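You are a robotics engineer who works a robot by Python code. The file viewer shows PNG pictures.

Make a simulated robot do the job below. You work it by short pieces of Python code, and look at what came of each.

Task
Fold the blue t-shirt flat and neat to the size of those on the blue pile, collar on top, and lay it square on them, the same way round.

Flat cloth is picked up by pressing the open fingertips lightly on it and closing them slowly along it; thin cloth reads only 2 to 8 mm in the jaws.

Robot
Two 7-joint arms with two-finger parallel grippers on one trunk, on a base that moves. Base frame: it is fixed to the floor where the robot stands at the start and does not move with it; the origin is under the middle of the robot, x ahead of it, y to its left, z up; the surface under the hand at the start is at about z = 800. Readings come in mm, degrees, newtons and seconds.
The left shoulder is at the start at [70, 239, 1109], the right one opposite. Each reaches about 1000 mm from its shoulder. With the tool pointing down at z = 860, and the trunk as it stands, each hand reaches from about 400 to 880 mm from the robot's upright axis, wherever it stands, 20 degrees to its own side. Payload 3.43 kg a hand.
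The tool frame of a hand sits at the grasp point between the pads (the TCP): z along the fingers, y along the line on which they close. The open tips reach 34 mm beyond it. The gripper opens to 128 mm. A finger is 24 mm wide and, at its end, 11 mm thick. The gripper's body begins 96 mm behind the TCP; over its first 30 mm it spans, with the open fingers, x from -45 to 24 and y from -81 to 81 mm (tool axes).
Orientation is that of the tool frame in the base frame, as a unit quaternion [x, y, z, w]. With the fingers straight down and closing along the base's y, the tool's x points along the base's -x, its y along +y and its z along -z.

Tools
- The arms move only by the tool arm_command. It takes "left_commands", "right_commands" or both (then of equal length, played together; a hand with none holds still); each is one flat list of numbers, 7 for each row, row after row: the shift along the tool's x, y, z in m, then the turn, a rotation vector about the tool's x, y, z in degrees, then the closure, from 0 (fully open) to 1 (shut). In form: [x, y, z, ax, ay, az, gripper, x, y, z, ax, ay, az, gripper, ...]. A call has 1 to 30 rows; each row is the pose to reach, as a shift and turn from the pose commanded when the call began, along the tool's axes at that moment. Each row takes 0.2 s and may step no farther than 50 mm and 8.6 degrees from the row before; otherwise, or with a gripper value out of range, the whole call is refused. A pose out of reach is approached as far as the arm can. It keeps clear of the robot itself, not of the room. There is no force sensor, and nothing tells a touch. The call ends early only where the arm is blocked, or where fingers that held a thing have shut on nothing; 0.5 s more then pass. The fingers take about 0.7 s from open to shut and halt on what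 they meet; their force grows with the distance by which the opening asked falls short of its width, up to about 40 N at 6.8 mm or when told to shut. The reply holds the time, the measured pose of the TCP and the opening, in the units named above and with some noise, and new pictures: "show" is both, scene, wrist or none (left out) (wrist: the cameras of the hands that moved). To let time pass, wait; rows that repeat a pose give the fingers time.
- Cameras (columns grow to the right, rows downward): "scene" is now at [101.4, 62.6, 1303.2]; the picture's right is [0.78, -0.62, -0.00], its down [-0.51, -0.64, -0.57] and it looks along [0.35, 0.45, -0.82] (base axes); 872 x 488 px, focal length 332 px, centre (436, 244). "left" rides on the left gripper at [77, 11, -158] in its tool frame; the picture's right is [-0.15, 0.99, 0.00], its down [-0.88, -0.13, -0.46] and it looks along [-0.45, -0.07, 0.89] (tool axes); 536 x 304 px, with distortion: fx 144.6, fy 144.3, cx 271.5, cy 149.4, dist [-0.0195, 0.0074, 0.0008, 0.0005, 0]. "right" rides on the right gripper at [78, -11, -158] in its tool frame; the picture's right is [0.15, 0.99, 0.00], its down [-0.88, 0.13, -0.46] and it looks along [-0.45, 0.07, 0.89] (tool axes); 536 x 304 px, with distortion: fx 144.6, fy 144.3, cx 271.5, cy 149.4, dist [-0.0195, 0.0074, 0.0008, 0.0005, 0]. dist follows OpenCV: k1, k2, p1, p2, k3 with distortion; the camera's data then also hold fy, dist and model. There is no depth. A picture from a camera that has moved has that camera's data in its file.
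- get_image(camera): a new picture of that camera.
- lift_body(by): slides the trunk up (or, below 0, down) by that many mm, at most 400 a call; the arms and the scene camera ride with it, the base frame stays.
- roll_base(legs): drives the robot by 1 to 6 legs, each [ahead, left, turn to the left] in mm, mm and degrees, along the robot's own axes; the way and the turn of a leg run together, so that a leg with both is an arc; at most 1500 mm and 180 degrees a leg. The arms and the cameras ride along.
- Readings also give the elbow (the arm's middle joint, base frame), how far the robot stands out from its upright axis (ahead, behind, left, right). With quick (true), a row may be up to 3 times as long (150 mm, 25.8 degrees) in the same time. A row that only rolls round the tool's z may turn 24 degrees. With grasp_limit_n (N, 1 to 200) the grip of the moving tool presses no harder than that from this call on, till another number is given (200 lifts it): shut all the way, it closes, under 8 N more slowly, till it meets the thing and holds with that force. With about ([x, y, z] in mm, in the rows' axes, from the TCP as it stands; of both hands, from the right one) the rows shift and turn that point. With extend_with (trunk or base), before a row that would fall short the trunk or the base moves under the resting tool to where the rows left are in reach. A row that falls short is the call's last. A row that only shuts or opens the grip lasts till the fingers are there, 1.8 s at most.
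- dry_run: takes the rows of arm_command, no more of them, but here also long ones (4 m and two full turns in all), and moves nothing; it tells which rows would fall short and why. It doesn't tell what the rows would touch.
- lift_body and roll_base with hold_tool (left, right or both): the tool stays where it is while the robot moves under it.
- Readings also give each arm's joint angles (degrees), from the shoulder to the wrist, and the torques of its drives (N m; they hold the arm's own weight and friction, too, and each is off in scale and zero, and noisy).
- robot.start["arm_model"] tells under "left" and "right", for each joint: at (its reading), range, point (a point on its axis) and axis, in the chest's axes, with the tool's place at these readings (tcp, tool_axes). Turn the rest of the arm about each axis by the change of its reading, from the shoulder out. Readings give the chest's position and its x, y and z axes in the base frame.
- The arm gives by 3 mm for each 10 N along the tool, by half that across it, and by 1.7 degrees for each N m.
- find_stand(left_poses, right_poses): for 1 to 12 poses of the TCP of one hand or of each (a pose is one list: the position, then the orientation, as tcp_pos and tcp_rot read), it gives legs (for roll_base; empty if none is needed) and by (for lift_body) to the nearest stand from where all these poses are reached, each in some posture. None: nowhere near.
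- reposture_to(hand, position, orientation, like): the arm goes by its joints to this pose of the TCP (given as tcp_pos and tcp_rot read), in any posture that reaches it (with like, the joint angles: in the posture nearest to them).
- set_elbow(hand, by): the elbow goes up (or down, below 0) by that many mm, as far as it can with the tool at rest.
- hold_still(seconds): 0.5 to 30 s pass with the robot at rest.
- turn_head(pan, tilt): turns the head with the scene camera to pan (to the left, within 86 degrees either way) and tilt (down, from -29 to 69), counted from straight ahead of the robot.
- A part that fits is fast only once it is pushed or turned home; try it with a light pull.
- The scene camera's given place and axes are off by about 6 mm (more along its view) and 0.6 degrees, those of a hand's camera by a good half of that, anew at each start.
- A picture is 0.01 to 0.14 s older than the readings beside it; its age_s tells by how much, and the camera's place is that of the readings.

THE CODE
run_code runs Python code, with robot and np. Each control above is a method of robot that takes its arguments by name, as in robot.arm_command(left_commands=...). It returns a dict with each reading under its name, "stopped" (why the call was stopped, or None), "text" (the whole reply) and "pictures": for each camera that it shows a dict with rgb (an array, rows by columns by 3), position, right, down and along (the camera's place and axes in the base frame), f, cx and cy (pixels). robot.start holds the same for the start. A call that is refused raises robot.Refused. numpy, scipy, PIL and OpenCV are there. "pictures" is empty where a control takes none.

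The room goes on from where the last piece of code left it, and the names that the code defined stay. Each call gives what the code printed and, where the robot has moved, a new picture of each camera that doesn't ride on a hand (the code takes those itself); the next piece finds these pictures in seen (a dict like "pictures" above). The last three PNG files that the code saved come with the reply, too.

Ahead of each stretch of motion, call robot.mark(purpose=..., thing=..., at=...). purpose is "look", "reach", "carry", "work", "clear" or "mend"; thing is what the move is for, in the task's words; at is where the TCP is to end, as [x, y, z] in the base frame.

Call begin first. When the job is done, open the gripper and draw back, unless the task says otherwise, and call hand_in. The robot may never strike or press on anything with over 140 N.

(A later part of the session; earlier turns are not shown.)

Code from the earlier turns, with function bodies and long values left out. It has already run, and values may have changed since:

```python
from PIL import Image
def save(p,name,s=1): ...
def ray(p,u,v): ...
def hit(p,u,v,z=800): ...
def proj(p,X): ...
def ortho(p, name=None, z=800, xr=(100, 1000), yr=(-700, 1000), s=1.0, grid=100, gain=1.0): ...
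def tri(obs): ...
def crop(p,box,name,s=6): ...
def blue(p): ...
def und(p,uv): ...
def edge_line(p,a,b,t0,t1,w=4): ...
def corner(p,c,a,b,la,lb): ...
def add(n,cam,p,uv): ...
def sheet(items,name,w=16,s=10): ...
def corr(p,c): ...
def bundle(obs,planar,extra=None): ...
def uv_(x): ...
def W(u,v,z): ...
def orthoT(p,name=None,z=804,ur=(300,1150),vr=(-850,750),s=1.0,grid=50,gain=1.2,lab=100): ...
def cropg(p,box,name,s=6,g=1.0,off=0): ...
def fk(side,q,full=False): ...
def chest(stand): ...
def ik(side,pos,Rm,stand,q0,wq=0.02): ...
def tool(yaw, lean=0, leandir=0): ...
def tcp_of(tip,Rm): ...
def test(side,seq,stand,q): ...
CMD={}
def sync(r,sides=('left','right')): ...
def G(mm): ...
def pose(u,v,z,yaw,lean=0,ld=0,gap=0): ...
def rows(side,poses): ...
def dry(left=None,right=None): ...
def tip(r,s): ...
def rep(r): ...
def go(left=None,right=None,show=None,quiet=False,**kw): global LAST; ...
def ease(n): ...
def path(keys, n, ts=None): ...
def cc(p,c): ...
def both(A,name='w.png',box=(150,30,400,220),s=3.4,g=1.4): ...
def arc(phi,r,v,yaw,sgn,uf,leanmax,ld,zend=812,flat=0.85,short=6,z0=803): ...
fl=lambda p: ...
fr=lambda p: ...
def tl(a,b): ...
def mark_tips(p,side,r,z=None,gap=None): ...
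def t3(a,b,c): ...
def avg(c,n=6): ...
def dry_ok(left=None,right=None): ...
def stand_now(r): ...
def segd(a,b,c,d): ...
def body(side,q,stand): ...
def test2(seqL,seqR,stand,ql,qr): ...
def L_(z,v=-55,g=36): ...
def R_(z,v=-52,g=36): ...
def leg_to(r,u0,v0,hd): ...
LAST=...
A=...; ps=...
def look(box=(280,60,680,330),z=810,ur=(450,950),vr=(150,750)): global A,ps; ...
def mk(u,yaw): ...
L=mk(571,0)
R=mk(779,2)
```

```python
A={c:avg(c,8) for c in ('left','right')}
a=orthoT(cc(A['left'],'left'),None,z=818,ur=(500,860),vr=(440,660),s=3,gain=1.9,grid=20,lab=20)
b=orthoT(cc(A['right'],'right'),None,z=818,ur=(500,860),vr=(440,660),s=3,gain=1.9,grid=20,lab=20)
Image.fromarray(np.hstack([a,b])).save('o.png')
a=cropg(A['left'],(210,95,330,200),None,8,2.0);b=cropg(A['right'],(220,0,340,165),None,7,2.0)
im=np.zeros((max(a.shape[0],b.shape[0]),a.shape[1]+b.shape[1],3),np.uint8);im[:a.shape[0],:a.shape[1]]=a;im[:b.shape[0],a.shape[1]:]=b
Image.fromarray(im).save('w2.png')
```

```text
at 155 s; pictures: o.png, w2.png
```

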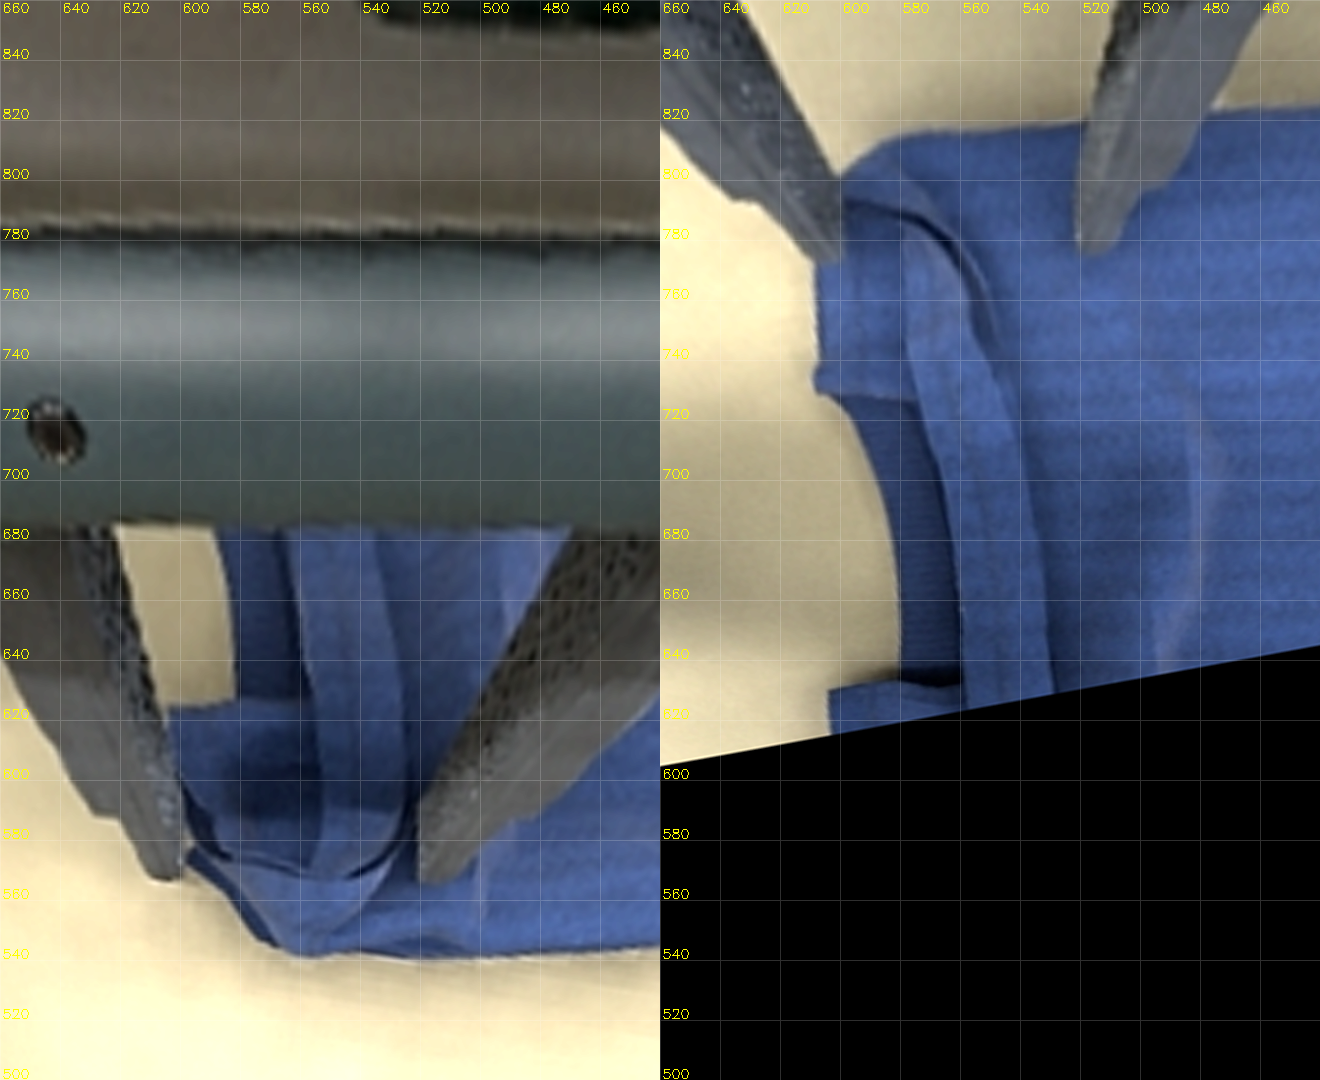

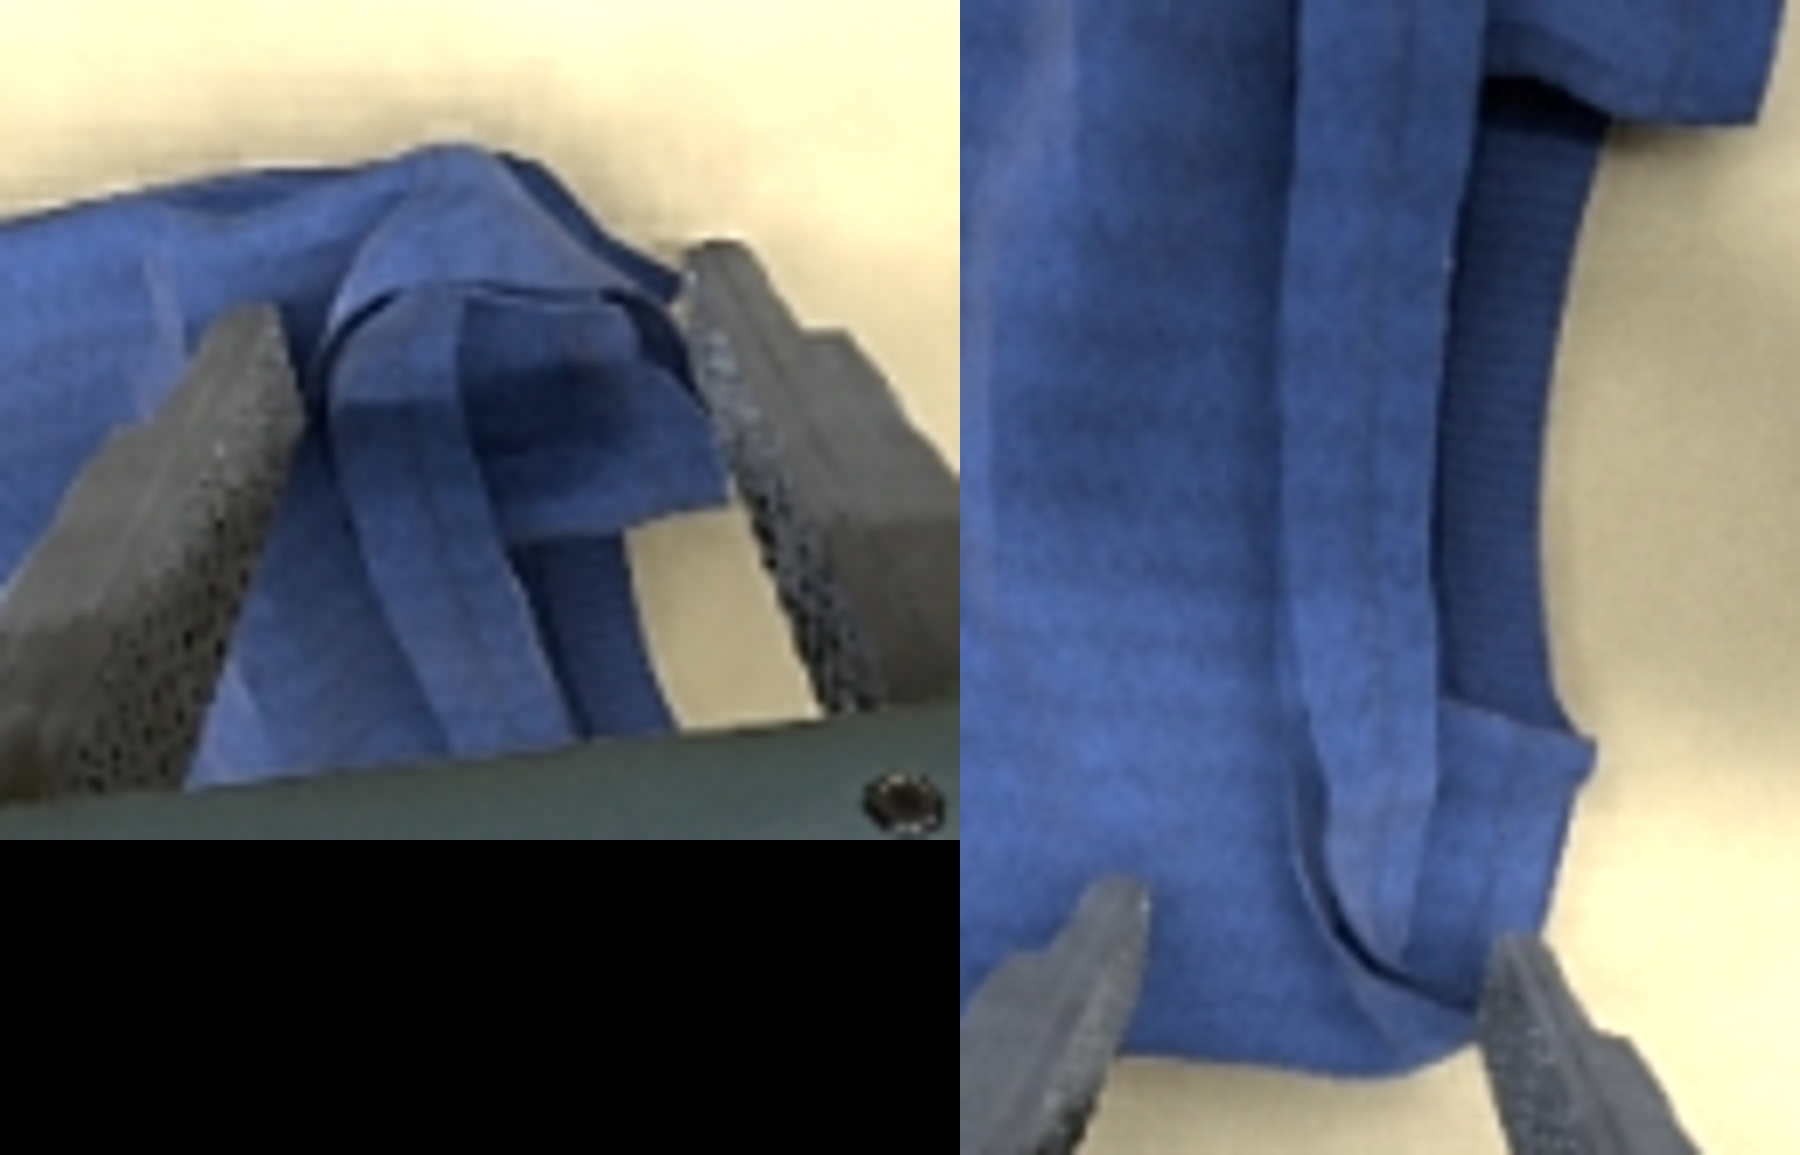

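```python
def fpose(u,v,zlow,yaw,lu,lv,gap,sgn=-1):
    # pose such that the finger on side sgn (tool y) has its inner face at (u,v) and its lowest corner at zlow
    lean=np.hypot(lu,lv);ld=np.degrees(np.arctan2(lv,lu));Rm=tool(yaw,lean,ld)
    c=Rm@np.array([0,sgn*gap/2,0.])
    zs=[(Rm@np.array([x,sgn*(gap/2+t),0.]))[2] for x in(-9,9) for t in(0,11)]
    P=W(u,v,0)-np.array([c[0],c[1],0]);P[2]=zlow-min(zs)
    return (tcp_of(P,Rm),Rm,G(gap))
def stroke(u,yaw,lu,dv=0):
    a=[fpose(u,507+dv,829,yaw,lu,-8,100)]
    b=[fpose(u,507+dv,821,yaw,lu,-9,100),fpose(u,512+dv,817,yaw,lu,-10,100)]
    for v,g,z in [(521,96,816.5),(532,90,816.5),(544,83,816.5),(556,76,816.5),(568,69,816.5),(580,62,816),(592,56,816),(603,50,817),(612,50,822),(616,50,836),(612,50,858)]:
        b.append(fpose(u,v+dv*(612-v)/100,z,yaw,lu,-10,g))
    return a,b
aL,bL=stroke(612,0,-6);aR,bR=stroke(736,2,10,12)
L=path([CMD['left'],fpose(590,512,838,0,-3,-4,90),aL[0]],5)+bL
R=path([CMD['right'],fpose(760,518,838,2,5,-4,90),aR[0]],5)+bR
print(dry_ok(L,R))
st=stand_now(LAST);ql=np.array(LAST['left_joint angles']);qr=np.array(LAST['right_joint angles'])
for a,b in list(zip(L,R))[::3]:
    ql,el=ik('left',a[0],a[1],st,ql);qr,er=ik('right',b[0],b[1],st,qr)
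    BL,BR=body('left',ql,st),body('right',qr,st)
    d=min(segd(BL[i],BL[i+1],BR[j],BR[j+1]) for i in range(3) for j in range(3))
    cam=b[0]+b[1]@np.array([78,-11,-158.]);q=a[1].T@(cam-a[0])
    print(ql.round(),round(el),qr.round(),round(er),round(d),'right cam in left tool',q.round())
```

```text
True
[ 98.  35. -99. 132.  91. -83.  95.] 0 [ 100.   -4. -107.   68.  -72.   77. -111.] 0 189 right cam in left tool [-127.  -12. -158.]
[ 100.   30. -101.  129.   88.  -87.   96.] 0 [  98.   -1. -104.   71.  -67.   76. -112.] 0 146 right cam in left tool [-106.   -4. -158.]
[  99.   28. -103.  128.   86.  -88.   97.] 0 [  96.    1. -103.   73.  -67.   74. -113.] 0 133 right cam in left tool [-101.   -2. -158.]
[  99.   32. -104.  129.   85.  -88.   95.] 0 [  96.   -2. -103.   69.  -67.   74. -113.] 0 133 right cam in left tool [-101.   -6. -159.]
[  99.   36. -105.  131.   84.  -88.   93.] 0 [  95.   -5. -103.   66.  -67.   75. -114.] 0 133 right cam in left tool [-101.  -10. -159.]
[ 100.   40. -105.  132.   84.  -88.   89.] 0 [  95.   -8. -102.   61.  -66.   76. -114.] 0 133 right cam in left tool [-101.  -14. -160.]
at 155 s; pictures: scene
```

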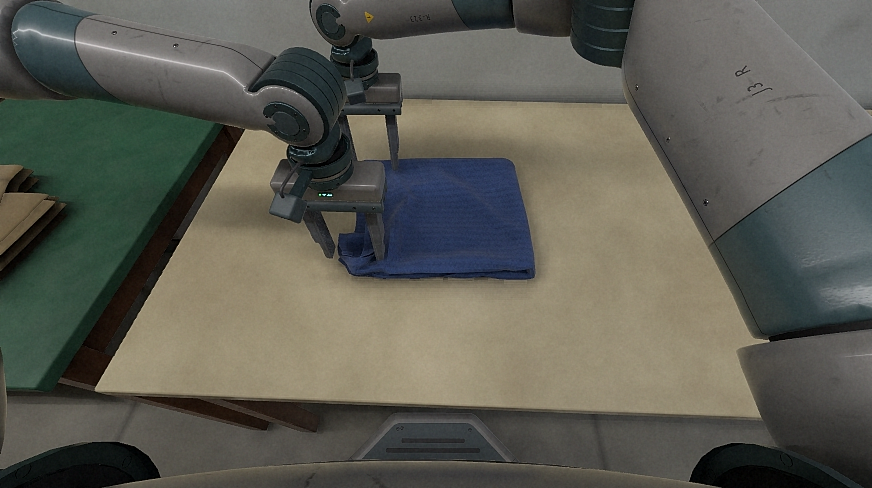

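```python
robot.mark(purpose='work',thing='smooth the turned-back hem of the blue t-shirt flat',at=[float(x) for x in L[-1][0]])
r=go(L,R)
look(z=815)
```

```text
left tip [611.9 638.7 865.4] err [0.1 2.1 0.2] gap 49.7 q [ 104.   39. -102.  132.   90.  -90.   90.] tq [27.05, -1.43, 5.83, -1.35, -0.05, -0.01, -0.12] el [ 544.  922. 1186.]
right tip [735.7 638.2 865.1] err [ 0.2  1.7 -0.8] gap 49.7 q [  98.   -7. -100.   64.  -65.   77. -112.] tq [22.94, 2.52, 10.43, -0.8, 0.76, -0.01, 0.26] el [ 641.  282. 1162.]
at 160 s; pictures: scene, s.png, w2.png, o.png
```

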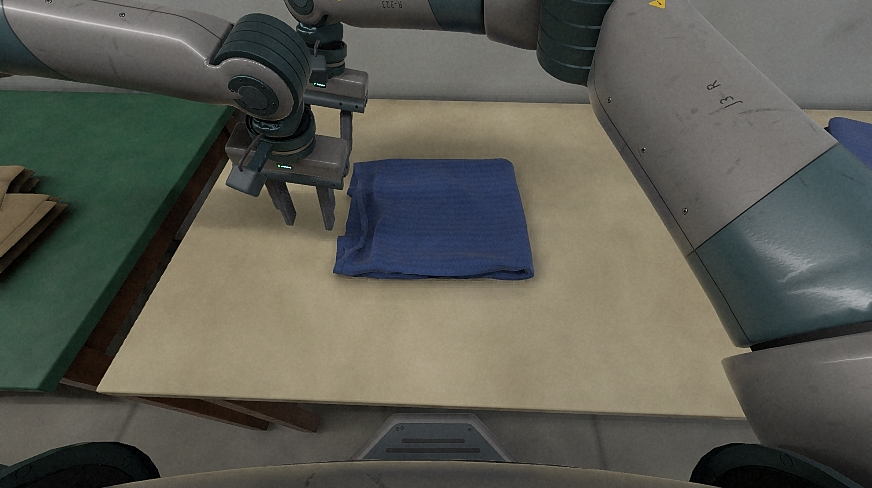

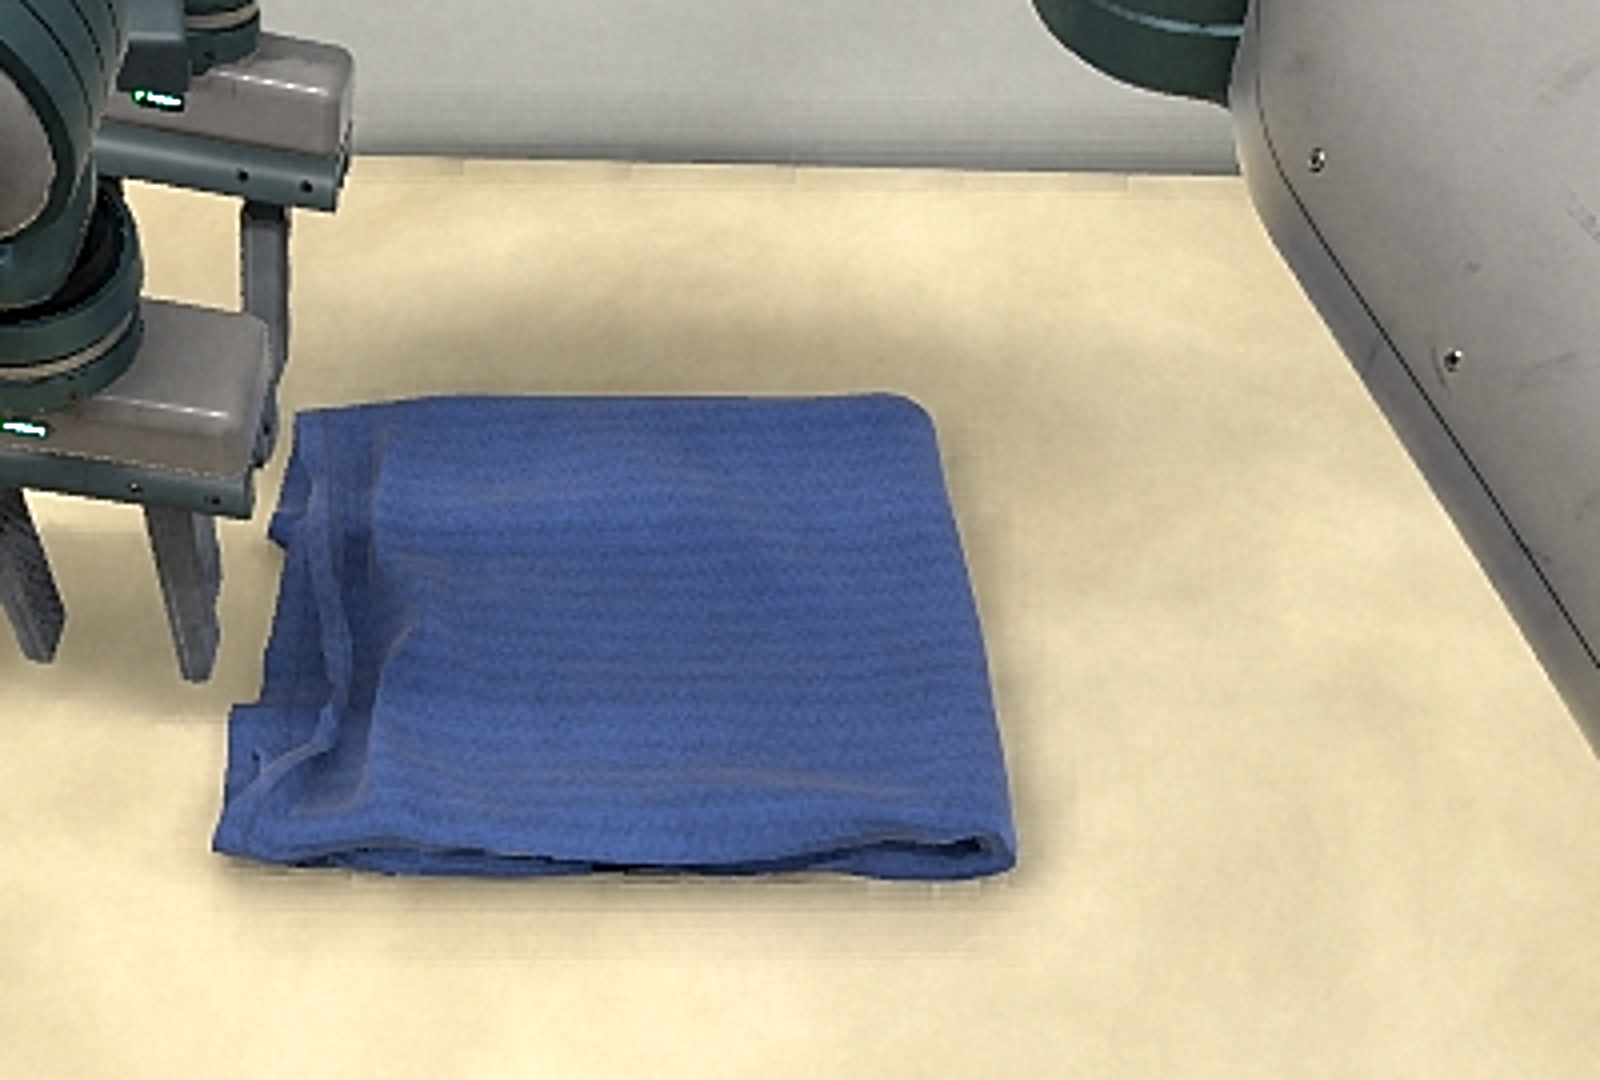

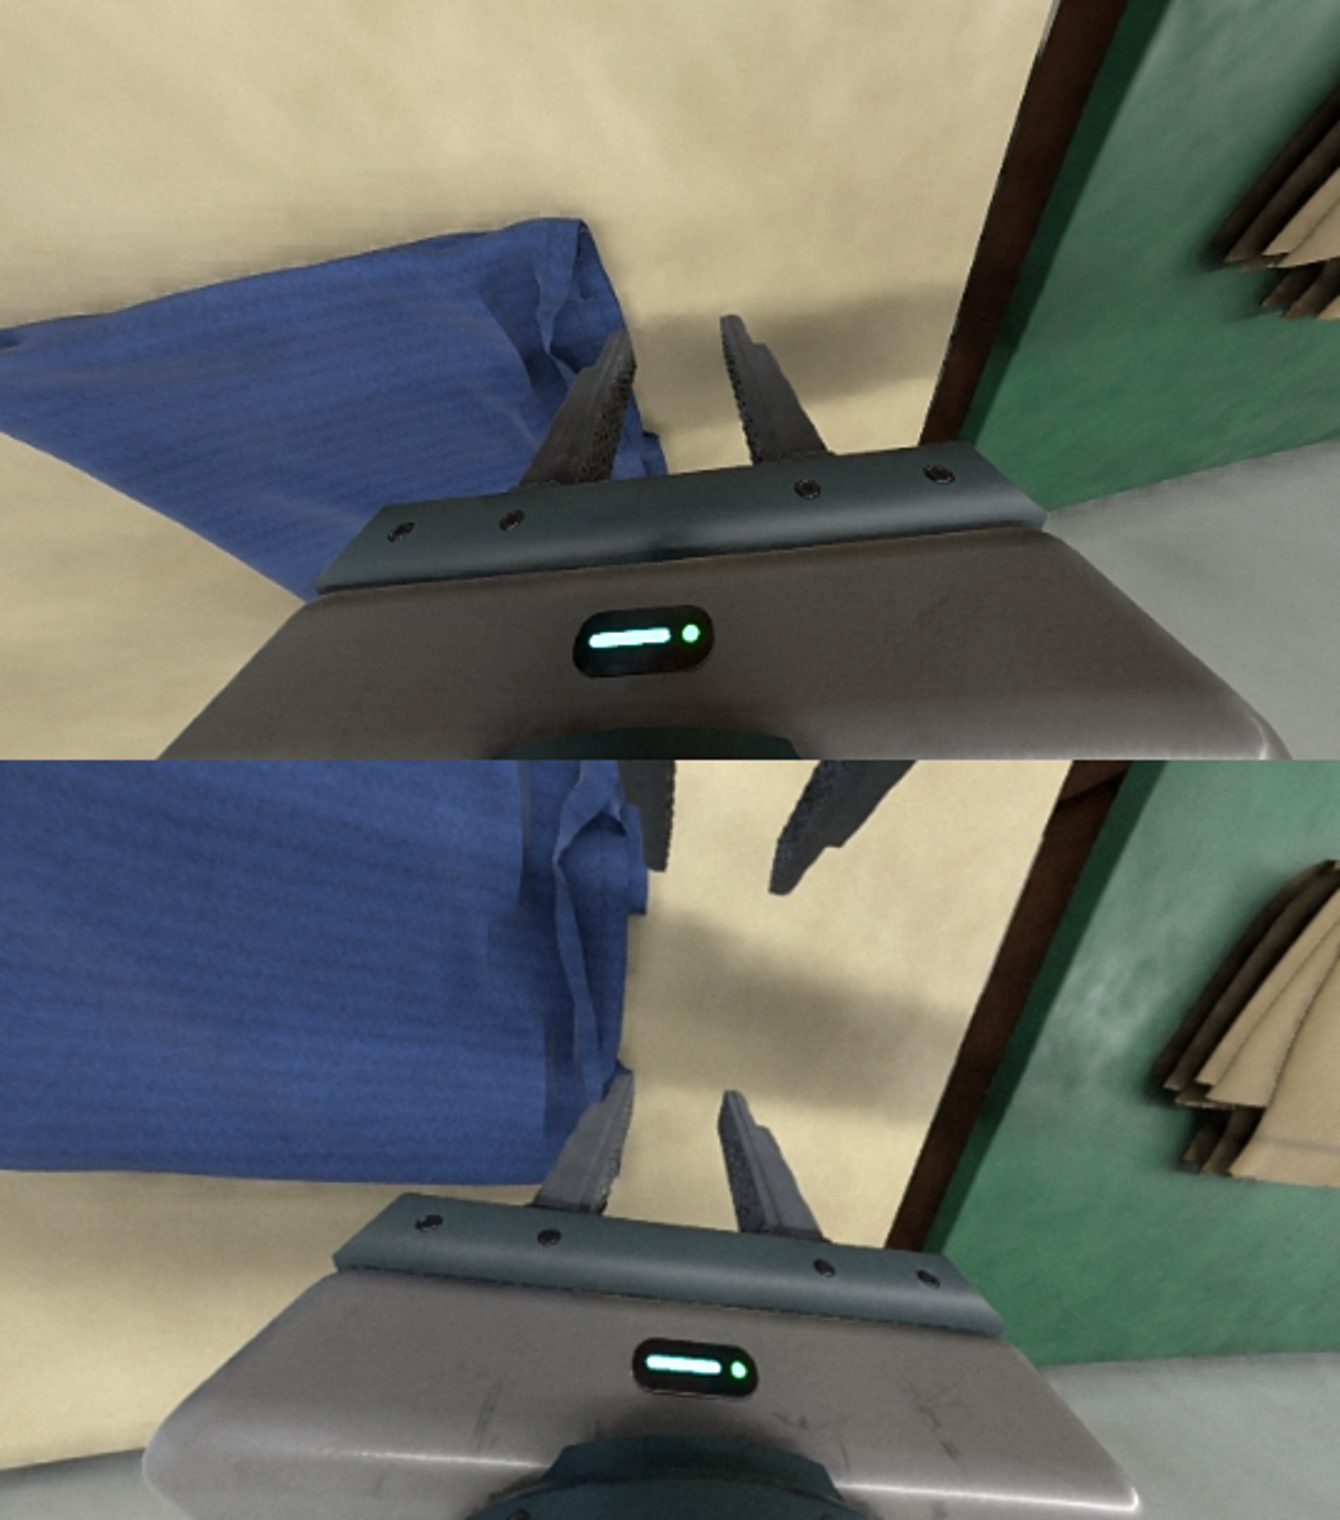

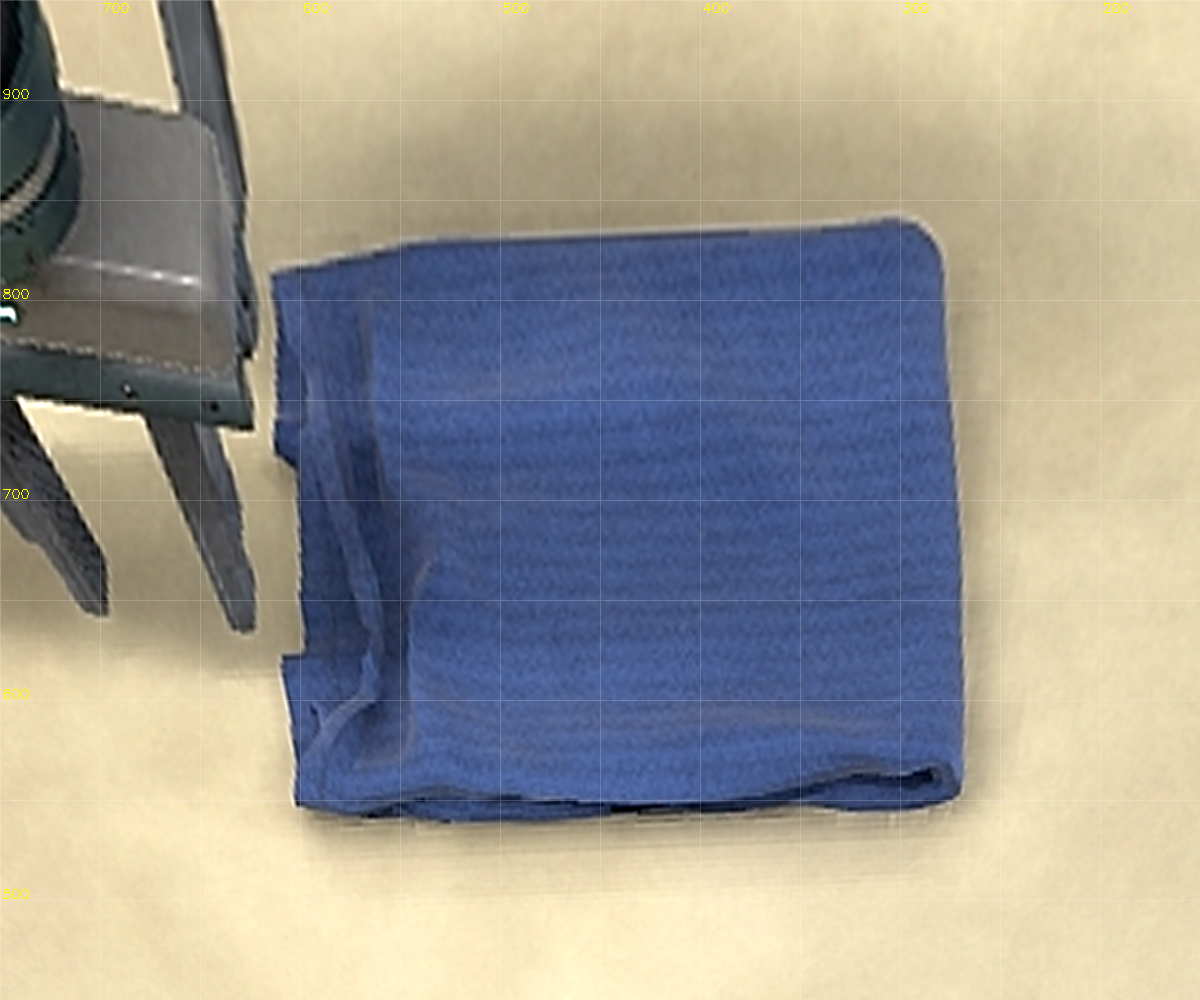

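```python
A={c:avg(c,8) for c in ('left','right')}
ps=avg('scene',8)
a=orthoT(cc(A['left'],'left'),None,z=818,ur=(520,840),vr=(490,640),s=3.4,gain=2.0,grid=20,lab=20)
b=orthoT(cc(A['right'],'right'),None,z=818,ur=(520,840),vr=(490,640),s=3.4,gain=2.0,grid=20,lab=20)
c=orthoT(cc(ps,'scene'),None,z=818,ur=(520,840),vr=(490,640),s=3.4,gain=2.2,grid=20,lab=20)
Image.fromarray(np.hstack([a,b,c])).save('o.png')
a=cropg(A['left'],(170,80,280,200),None,8,2.2);b=cropg(A['right'],(180,0,290,175),None,7,2.2)
im=np.zeros((max(a.shape[0],b.shape[0]),a.shape[1]+b.shape[1],3),np.uint8);im[:a.shape[0],:a.shape[1]]=a;im[:b.shape[0],a.shape[1]:]=b
Image.fromarray(im).save('w2.png')
```

```text
at 160 s; pictures: o.png, w2.png
```

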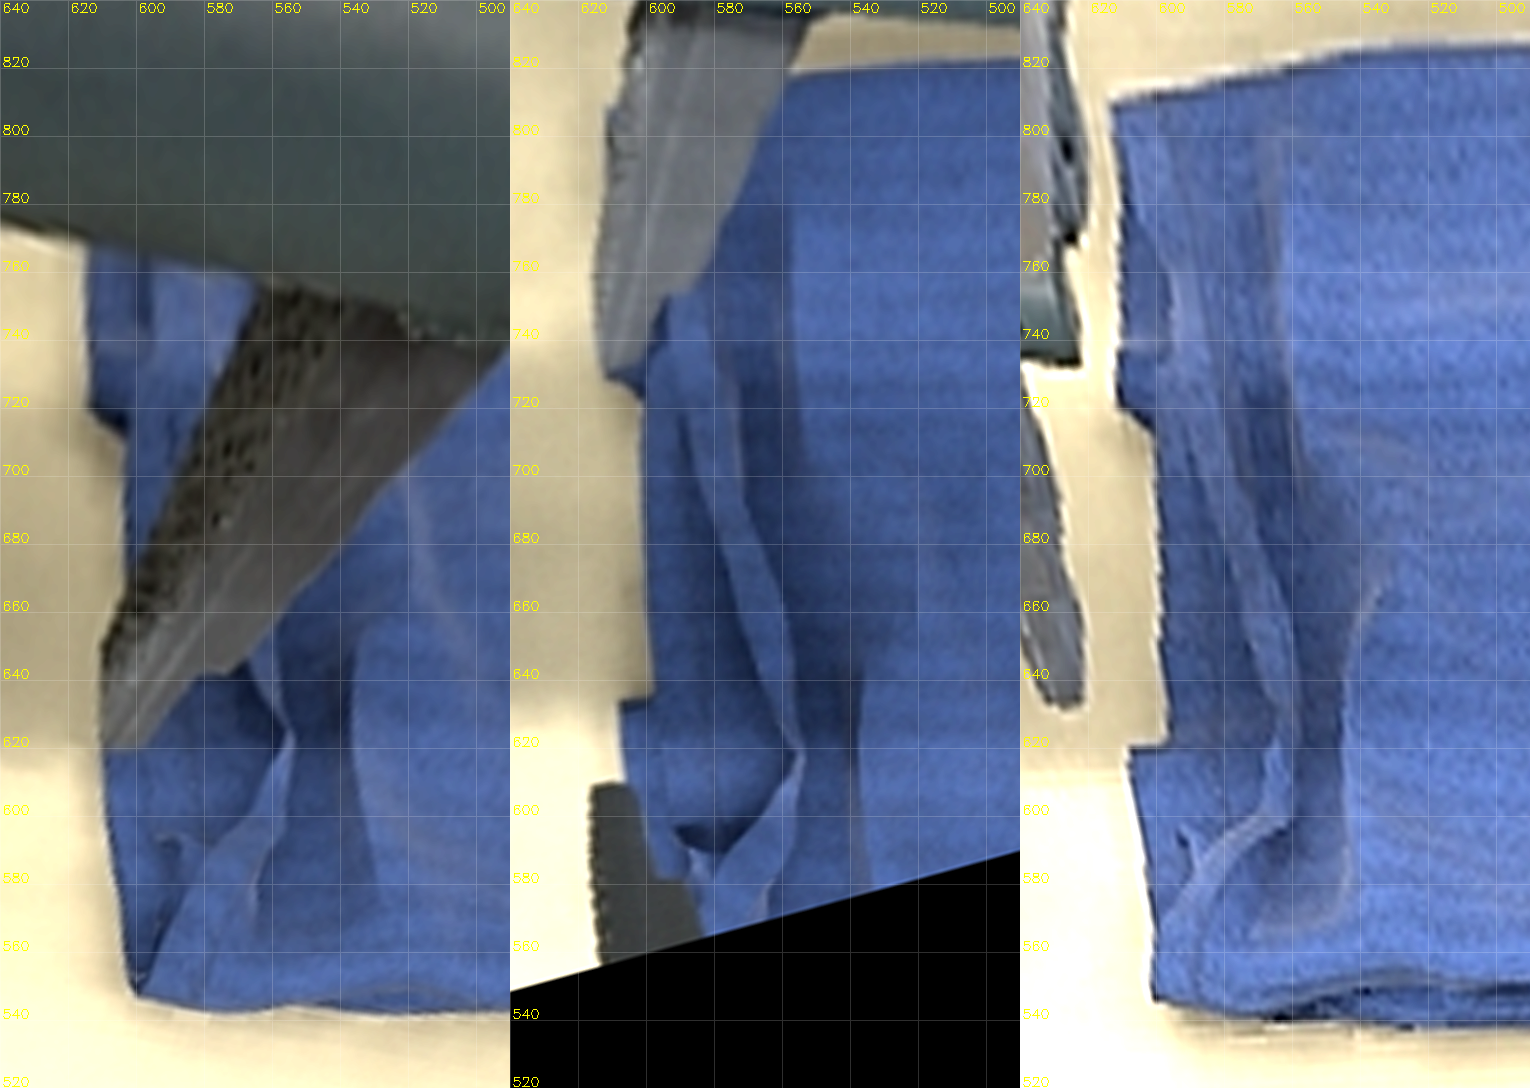

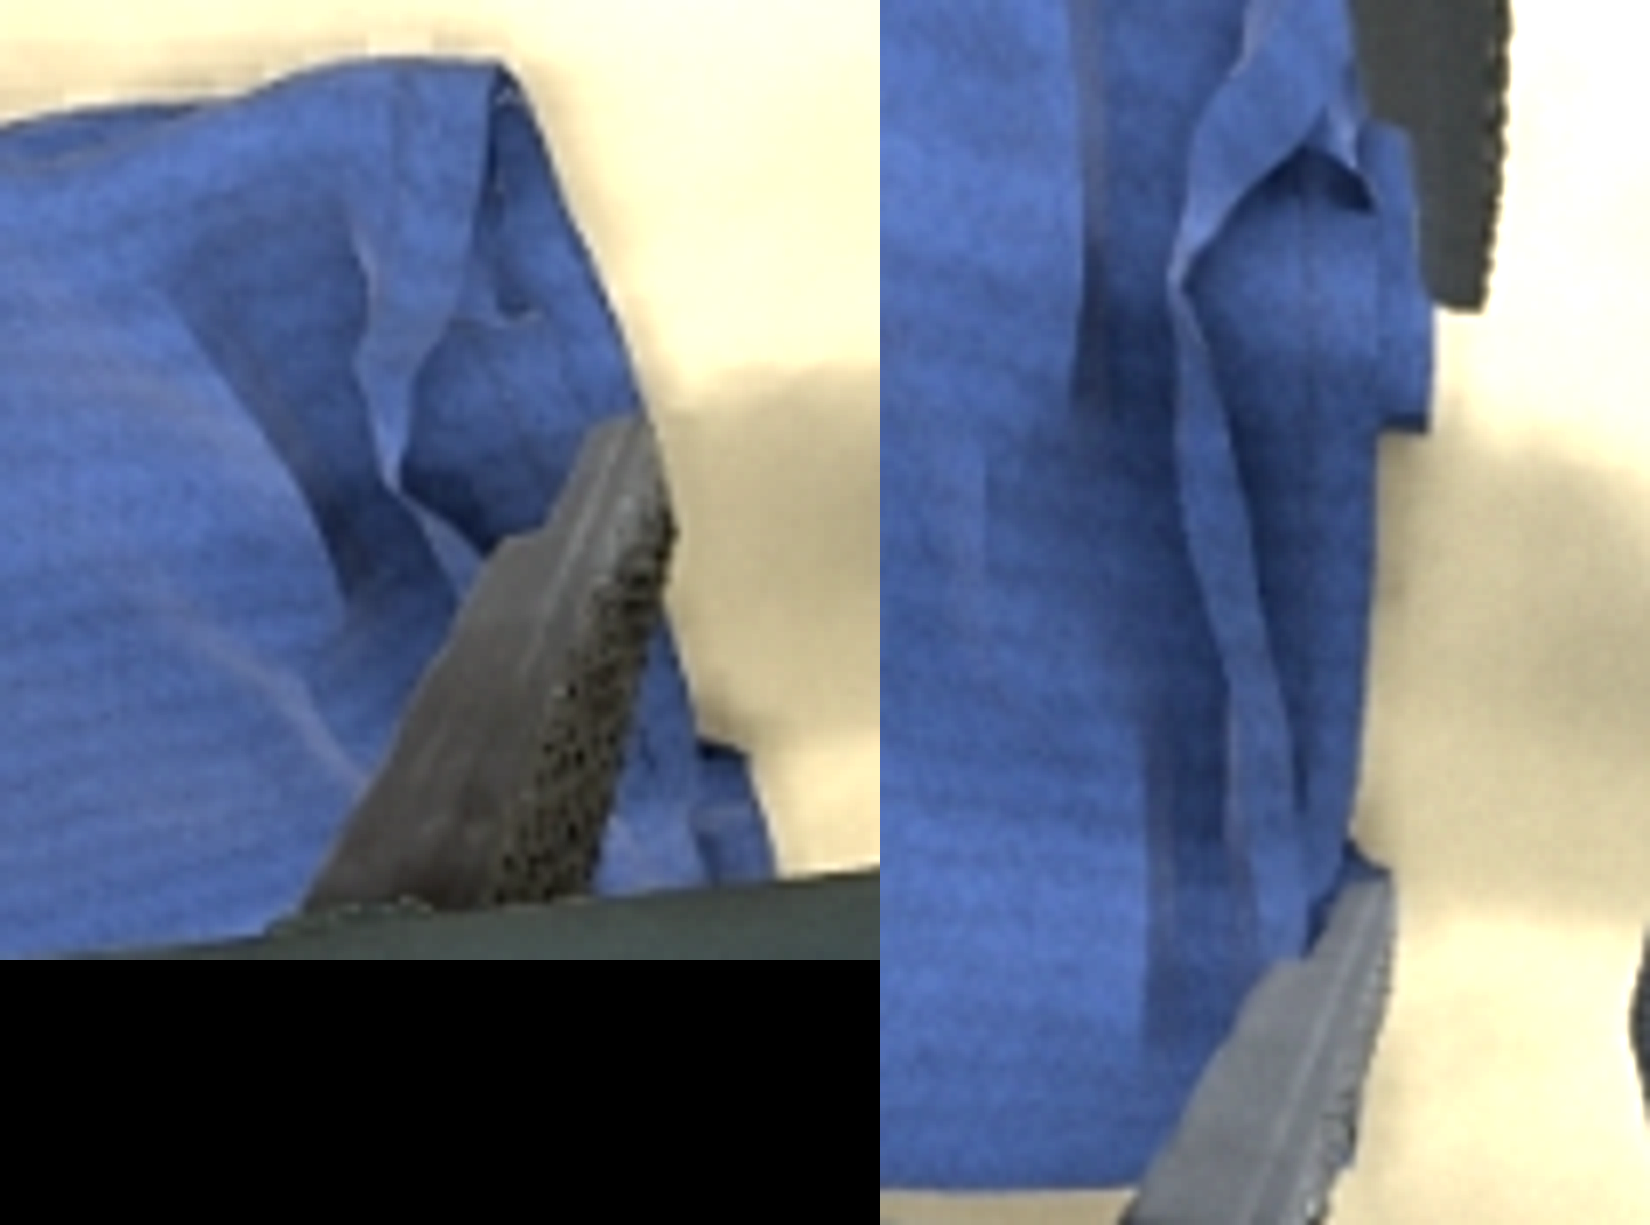

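```python
bL=[fpose(645,v,z,0,-4,-10,50) for v,z in [(498,822),(503,817.5),(512,816),(522,814.5),(533,813),(544,811.5),(555,810.5),(566,810),(577,809.5),(588,809.5),(598,810),(606,813),(610,826),(604,848),(585,868)]]
L=path([CMD['left'],fpose(622,560,858,0,-6,-10,50),fpose(642,505,842,0,-4,-10,50),fpose(645,497,830,0,-4,-10,50)],7)+bL
Rp=path([CMD['right'],fpose(785,540,872,2,7,-10,50),fpose(793,400,875,2,2,-11,50),fpose(793,262,850,2,0,-11,50)],len(L))
R=Rp
print(dry_ok(L,R))
def chk(L,R,step=2):
    st=stand_now(LAST);ql=np.array(LAST['left_joint angles']);qr=np.array(LAST['right_joint angles'])
    for a,b in list(zip(L,R))[::step]:
        ql,el=ik('left',a[0],a[1],st,ql);qr,er=ik('right',b[0],b[1],st,qr)
        BL,BR=body('left',ql,st),body('right',qr,st)
        d=min(segd(BL[i],BL[i+1],BR[j],BR[j+1]) for i in range(3) for j in range(3))
        cam=b[0]+b[1]@np.array([78,-11,-158.]);q=a[1].T@(cam-a[0])
        print(ql.round(),round(el),qr.round(),round(er),round(d),'rcam',q.round())
chk(L,R)
```

```text
True
[ 103.   38. -102.  131.   89.  -90.   90.] 0 [  98.   -8. -100.   61.  -65.   78. -115.] 0 138 rcam [-105.   -8. -160.]
[ 103.   32. -102.  128.   90.  -90.   92.] 0 [  98.   -6. -101.   61.  -65.   79. -117.] 0 150 rcam [-112.   13. -160.]
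[ 101.   26. -101.  121.   91.  -89.   93.] 0 [  98.   -3. -101.   62.  -66.   79. -118.] 0 153 rcam [-107.   33. -173.]
[  99.   23. -102.  118.   90.  -89.   93.] 0 [  99.    2. -101.   67.  -67.   78. -118.] 0 154 rcam [-102.   23. -196.]
[  98.   23. -103.  118.   88.  -88.   93.] 0 [ 100.    7. -102.   73.  -68.   76. -117.] 0 153 rcam [-101.  -20. -216.]
[  98.   26. -104.  120.   88.  -88.   91.] 0 [ 101.   13. -102.   80.  -70.   74. -117.] 0 169 rcam [ -98.  -82. -229.]
[  98.   29. -104.  121.   87.  -87.   90.] 0 [ 102.   19. -103.   85.  -72.   73. -117.] 0 204 rcam [ -95. -147. -242.]
[  98.   32. -105.  122.   86.  -87.   88.] 0 [ 102.   24. -103.   89.  -72.   73. -119.] 0 248 rcam [ -94. -209. -251.]
[  98.   35. -105.  123.   85.  -87.   86.] 0 [ 102.   28. -104.   91.  -74.   72. -121.] 0 295 rcam [ -92. -267. -255.]
[  99.   38. -106.  124.   85.  -87.   84.] 0 [ 102.   32. -105.   93.  -74.   72. -122.] 0 338 rcam [ -90. -316. -252.]
[ 102.   38. -104.  124.   90.  -89.   83.] 0 [ 101.   35. -105.   94.  -75.   72. -124.] 0 362 rcam [ -86. -345. -215.]
at 160 s; pictures: scene
```

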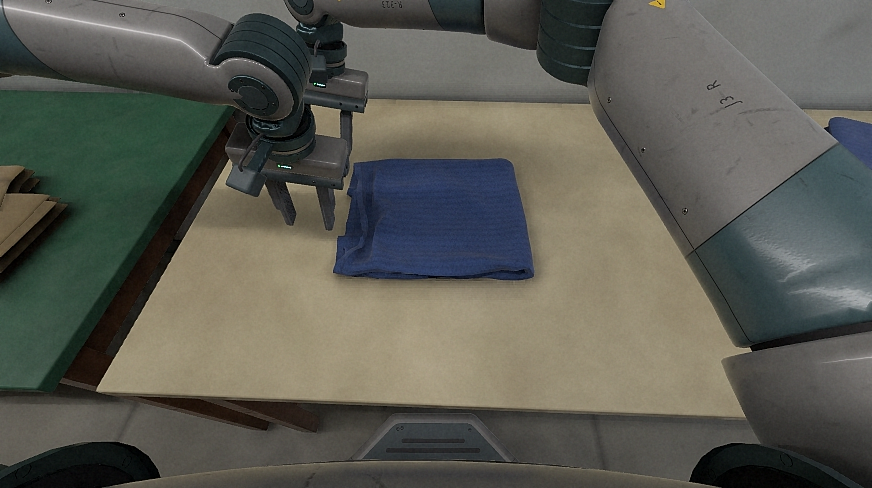

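```python
robot.mark(purpose='mend',thing='smooth the standing hem edge of the blue t-shirt flat',at=[float(x) for x in L[-1][0]])
r=go(L,R)
look(z=815)
```

```text
left tip [644.5 610.9 875.2] err [-0.4  1.2  0.3] gap 49.7 q [ 105.   34. -102.  124.   93.  -90.   86.] tq [28.88, -0.87, 6.33, -2.5, 0.03, 0.02, -0.22] el [ 562.  892. 1196.]
right tip [792.4 287.1 856.8] err [ 0.2  0.7 -0.1] gap 49.7 q [ 102.   37. -106.   96.  -76.   72. -124.] tq [21.69, -1.52, 12.63, -0.01, 0.58, 0.0, 0.13] el [ 590.  -34. 1174.]
at 165 s; pictures: scene, s.png, w2.png, o.png
```

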